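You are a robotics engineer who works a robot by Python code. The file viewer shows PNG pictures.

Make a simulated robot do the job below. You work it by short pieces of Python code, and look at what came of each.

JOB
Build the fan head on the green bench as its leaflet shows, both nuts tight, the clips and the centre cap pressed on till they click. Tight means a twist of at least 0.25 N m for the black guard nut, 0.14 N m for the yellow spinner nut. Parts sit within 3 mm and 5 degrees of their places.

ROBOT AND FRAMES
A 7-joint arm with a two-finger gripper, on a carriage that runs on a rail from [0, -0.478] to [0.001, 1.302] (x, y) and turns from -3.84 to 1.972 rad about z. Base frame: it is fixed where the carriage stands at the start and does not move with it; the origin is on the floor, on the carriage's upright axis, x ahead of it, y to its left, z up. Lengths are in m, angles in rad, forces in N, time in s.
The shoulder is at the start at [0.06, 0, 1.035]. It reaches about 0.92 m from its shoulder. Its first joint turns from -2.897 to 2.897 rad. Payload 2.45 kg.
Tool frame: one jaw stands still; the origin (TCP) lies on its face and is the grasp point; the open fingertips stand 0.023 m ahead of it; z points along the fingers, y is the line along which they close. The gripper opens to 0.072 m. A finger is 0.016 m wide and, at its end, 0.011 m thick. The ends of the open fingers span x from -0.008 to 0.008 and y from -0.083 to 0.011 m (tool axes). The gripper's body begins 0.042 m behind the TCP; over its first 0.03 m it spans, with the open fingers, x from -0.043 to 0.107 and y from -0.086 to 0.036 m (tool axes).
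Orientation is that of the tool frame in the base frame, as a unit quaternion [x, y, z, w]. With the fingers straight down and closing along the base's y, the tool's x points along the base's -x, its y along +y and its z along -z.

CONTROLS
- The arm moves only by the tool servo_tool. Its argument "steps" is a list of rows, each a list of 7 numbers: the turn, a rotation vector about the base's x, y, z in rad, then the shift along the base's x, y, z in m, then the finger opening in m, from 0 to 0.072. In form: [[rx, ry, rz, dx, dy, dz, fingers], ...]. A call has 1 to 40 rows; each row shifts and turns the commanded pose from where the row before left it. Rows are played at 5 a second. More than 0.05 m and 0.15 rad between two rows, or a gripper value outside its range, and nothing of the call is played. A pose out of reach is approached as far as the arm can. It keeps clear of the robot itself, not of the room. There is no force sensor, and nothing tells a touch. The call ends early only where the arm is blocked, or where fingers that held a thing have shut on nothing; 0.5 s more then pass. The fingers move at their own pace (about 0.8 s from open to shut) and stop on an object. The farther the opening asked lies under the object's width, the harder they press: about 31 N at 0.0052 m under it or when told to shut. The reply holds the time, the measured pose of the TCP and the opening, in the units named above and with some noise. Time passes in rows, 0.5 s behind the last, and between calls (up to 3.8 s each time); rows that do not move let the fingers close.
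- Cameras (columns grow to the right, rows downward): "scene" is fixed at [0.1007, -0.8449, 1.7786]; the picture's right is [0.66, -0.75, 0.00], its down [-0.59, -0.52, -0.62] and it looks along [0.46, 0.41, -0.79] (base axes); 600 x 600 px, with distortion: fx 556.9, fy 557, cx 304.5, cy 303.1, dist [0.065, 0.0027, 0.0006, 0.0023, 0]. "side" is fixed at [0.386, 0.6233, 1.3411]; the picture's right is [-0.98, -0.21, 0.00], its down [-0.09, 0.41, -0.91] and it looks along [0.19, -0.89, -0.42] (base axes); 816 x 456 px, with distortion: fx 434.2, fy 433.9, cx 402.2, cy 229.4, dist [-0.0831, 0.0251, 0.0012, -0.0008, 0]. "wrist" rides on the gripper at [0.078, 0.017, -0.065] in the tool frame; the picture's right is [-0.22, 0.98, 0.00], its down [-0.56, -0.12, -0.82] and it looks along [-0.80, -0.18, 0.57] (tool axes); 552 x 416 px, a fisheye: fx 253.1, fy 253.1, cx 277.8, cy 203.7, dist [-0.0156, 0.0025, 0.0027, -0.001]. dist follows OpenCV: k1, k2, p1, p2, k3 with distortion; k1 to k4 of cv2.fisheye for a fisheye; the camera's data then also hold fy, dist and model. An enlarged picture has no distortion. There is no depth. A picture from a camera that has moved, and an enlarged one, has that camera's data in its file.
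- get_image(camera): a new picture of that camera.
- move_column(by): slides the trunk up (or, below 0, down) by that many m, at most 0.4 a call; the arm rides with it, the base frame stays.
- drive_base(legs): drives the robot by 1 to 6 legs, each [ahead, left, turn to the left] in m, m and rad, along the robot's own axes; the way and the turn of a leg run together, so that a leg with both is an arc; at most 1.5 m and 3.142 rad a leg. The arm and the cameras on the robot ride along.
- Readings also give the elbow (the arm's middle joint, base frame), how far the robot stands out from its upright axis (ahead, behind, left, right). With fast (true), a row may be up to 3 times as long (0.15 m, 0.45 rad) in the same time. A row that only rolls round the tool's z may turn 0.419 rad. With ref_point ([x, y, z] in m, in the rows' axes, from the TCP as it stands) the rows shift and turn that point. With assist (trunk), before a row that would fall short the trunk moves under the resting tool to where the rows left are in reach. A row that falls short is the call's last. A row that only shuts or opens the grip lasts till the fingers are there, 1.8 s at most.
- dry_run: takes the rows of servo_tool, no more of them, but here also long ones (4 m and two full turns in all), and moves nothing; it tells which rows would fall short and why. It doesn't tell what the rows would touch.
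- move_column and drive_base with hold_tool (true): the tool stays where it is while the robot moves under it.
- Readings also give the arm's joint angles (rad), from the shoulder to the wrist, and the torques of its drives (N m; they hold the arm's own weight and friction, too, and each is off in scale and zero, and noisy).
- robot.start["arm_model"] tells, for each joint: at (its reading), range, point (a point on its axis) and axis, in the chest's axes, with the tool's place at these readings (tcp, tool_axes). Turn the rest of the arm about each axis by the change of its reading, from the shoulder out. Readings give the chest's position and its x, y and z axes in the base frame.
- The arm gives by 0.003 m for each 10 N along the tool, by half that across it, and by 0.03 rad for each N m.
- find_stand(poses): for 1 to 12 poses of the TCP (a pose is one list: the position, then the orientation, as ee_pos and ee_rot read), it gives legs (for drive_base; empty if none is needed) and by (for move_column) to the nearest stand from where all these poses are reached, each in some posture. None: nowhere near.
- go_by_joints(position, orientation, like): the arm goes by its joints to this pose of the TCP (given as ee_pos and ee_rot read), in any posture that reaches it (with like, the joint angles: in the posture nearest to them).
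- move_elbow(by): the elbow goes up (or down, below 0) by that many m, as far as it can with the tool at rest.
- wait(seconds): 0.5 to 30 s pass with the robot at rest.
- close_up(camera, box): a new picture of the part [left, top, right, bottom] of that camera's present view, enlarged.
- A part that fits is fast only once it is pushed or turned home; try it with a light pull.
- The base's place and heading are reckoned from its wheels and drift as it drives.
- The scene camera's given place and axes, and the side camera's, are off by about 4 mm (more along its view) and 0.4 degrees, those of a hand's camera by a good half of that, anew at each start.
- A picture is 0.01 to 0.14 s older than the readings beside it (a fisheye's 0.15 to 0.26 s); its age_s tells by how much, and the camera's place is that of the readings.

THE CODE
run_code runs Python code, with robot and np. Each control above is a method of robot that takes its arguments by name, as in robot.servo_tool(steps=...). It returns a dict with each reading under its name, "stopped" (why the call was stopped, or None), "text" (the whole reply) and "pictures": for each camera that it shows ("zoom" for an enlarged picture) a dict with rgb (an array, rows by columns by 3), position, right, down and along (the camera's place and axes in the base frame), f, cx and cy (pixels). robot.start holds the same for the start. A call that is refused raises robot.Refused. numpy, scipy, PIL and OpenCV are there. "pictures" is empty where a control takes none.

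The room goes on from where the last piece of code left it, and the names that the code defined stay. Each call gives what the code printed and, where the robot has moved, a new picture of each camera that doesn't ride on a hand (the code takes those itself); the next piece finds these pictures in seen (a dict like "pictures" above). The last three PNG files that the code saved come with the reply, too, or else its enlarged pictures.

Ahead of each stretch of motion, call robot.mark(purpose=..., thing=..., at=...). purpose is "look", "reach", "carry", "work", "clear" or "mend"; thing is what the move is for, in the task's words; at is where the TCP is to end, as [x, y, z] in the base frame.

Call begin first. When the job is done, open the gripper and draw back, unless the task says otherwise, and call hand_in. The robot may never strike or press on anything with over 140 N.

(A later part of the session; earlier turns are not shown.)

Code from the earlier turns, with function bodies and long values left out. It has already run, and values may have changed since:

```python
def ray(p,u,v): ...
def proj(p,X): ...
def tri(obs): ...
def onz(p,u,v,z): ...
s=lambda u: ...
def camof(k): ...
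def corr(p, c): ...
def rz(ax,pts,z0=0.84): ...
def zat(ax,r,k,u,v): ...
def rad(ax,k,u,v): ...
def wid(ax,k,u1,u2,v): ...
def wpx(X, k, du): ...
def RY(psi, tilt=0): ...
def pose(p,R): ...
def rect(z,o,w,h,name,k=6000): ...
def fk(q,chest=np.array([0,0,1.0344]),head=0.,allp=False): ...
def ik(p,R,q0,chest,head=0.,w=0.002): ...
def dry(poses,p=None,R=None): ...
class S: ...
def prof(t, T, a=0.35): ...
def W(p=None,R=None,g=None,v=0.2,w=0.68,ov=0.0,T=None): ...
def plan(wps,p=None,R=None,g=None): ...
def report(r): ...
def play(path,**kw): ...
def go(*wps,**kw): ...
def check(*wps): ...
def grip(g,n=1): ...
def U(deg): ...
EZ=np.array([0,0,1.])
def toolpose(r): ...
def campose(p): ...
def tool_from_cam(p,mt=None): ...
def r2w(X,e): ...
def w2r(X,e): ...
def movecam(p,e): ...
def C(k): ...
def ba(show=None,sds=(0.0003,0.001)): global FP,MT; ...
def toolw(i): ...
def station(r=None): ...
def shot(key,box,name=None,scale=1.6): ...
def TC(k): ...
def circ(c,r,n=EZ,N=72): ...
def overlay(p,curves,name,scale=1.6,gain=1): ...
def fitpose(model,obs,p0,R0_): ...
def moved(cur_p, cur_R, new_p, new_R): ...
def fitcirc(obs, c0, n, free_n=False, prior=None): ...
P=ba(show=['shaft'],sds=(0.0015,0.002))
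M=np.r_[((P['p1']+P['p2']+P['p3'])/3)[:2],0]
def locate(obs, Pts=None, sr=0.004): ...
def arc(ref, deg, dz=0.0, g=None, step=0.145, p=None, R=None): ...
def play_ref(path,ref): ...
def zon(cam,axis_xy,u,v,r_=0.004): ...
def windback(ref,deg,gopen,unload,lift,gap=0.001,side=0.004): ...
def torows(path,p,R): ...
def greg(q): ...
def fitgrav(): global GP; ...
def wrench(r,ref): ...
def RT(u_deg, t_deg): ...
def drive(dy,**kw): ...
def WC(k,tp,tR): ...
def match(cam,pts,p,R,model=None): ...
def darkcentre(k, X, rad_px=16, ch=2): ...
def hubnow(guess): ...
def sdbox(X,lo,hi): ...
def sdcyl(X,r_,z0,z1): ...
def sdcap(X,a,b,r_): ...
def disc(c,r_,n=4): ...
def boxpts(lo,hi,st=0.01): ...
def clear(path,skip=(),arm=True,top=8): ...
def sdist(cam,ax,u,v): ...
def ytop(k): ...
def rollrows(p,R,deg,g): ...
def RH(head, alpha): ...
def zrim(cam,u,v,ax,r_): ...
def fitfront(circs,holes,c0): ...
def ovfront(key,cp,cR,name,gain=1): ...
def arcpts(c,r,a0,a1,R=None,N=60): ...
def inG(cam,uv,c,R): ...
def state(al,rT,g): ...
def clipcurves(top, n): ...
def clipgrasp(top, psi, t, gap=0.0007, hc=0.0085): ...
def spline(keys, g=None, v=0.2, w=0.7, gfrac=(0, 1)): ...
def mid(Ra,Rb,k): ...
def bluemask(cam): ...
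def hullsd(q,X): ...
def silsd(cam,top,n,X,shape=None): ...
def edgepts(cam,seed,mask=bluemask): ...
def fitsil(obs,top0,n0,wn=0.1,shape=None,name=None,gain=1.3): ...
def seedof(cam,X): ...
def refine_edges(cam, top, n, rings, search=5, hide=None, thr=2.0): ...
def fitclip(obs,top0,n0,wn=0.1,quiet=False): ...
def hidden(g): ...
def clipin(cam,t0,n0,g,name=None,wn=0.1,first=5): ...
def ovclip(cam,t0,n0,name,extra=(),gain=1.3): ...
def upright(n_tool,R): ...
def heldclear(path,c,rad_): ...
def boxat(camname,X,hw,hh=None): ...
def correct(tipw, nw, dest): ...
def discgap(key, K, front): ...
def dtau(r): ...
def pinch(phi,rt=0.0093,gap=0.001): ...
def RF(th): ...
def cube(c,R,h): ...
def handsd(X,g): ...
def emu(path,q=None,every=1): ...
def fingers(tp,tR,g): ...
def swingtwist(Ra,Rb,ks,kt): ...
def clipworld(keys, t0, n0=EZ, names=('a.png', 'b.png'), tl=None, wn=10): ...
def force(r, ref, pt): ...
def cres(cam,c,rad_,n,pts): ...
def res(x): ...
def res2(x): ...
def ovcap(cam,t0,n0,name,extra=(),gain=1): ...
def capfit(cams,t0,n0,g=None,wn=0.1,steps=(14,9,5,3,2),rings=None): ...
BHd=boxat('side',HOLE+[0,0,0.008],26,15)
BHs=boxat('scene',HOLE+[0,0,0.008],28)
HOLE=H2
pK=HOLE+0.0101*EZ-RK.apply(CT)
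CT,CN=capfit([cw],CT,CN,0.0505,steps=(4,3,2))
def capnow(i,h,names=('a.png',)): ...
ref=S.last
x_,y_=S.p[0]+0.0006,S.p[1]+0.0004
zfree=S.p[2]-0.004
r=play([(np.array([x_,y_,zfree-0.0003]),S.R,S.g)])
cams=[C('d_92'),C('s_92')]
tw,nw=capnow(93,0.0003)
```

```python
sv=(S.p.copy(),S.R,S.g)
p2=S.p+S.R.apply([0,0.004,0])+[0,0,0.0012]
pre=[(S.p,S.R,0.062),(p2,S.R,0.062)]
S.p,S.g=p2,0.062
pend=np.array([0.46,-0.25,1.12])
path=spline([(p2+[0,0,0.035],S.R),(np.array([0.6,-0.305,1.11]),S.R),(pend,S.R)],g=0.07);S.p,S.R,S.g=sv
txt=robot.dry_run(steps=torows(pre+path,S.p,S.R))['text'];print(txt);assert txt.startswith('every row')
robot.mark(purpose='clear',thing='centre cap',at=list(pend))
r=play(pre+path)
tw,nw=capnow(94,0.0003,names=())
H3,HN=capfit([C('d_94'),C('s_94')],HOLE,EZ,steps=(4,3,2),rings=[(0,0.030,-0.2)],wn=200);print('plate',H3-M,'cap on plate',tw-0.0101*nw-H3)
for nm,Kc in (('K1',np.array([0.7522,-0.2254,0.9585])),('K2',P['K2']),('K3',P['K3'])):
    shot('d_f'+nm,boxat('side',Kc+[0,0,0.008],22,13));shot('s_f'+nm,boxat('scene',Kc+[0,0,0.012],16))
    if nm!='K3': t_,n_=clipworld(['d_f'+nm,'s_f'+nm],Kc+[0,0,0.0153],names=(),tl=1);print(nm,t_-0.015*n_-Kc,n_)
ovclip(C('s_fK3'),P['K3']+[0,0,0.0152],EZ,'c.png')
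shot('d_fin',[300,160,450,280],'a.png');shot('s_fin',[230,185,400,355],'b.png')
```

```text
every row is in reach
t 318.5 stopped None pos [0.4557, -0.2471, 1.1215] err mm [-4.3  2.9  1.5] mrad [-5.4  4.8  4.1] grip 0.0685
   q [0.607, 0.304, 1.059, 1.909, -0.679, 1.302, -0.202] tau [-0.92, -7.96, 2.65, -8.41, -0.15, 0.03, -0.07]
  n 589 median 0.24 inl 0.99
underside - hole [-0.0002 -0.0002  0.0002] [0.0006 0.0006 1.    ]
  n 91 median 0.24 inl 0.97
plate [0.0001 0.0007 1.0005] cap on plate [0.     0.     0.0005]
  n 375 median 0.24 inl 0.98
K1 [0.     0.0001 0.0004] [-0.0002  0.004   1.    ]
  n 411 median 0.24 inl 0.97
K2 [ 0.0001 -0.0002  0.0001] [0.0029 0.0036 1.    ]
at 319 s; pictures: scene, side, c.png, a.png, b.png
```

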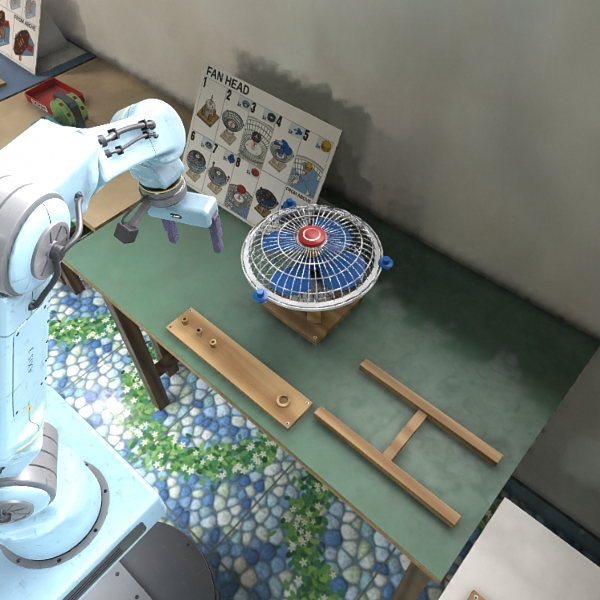

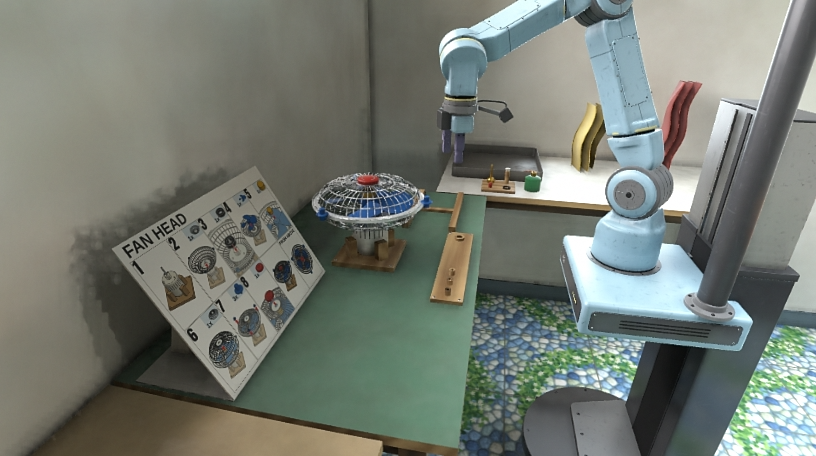

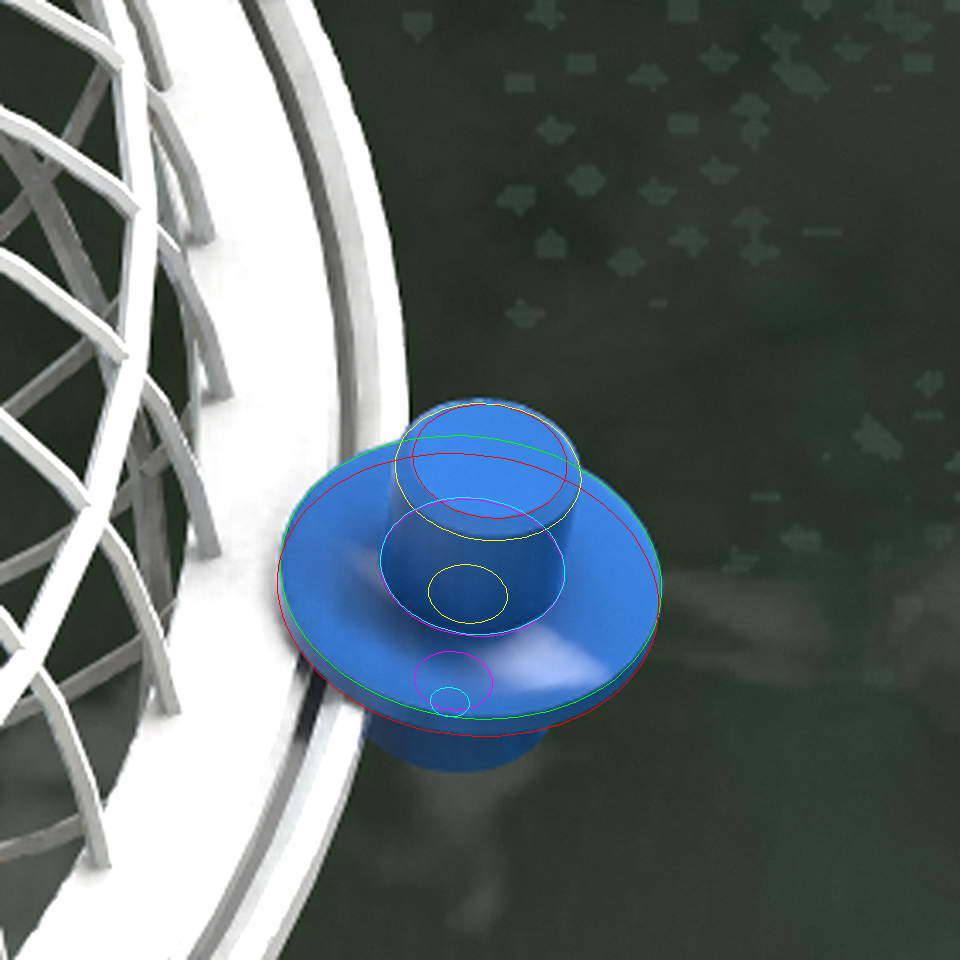

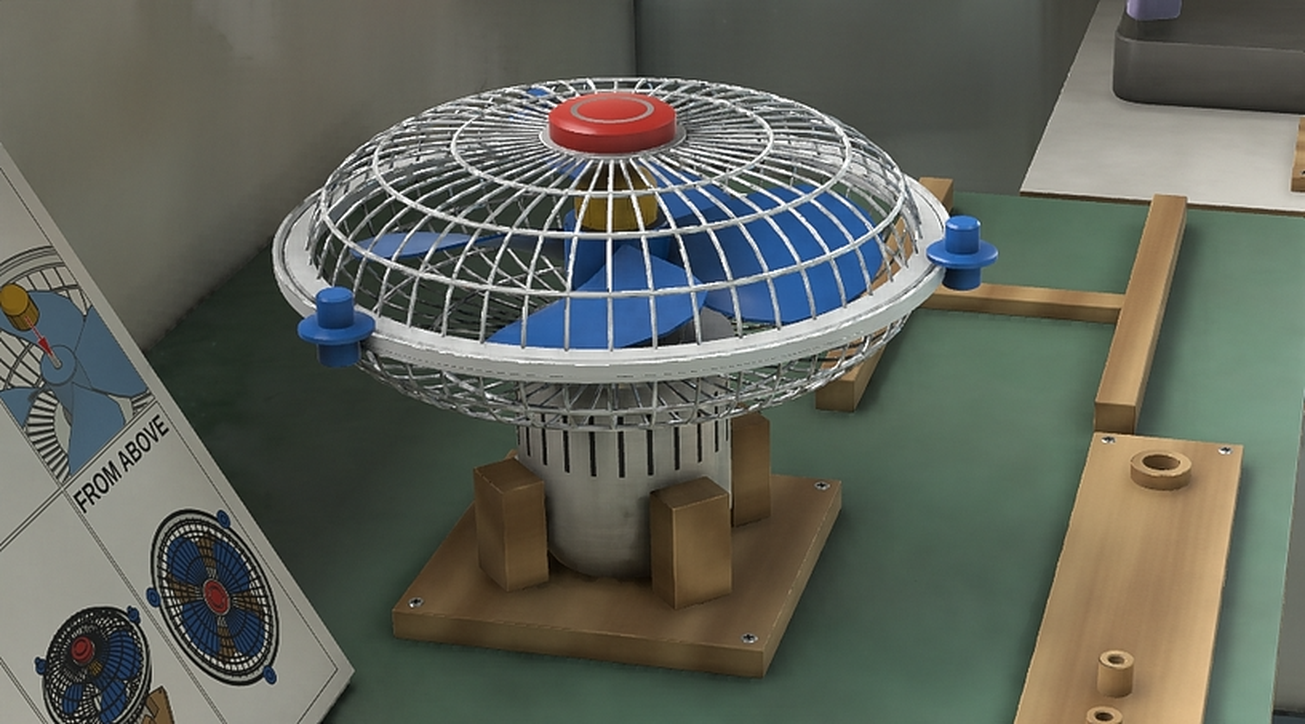

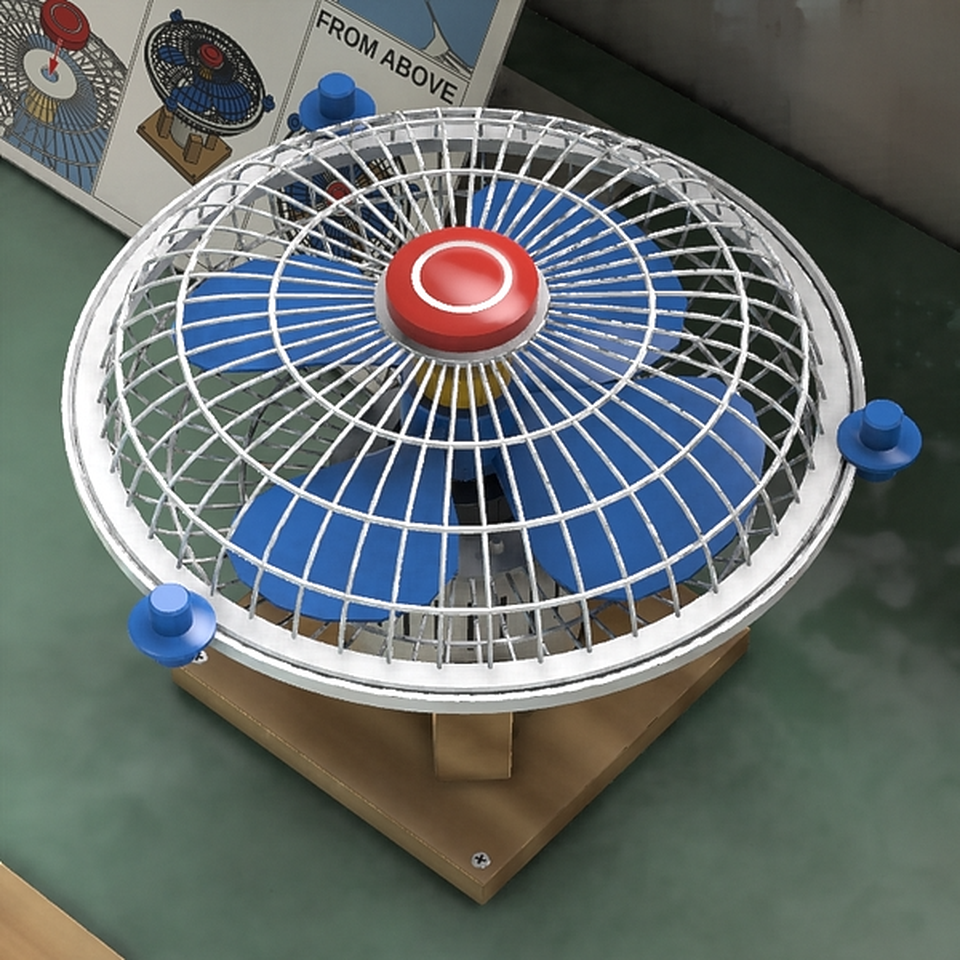

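Request:
hand_in()

```text
Handed in.
```

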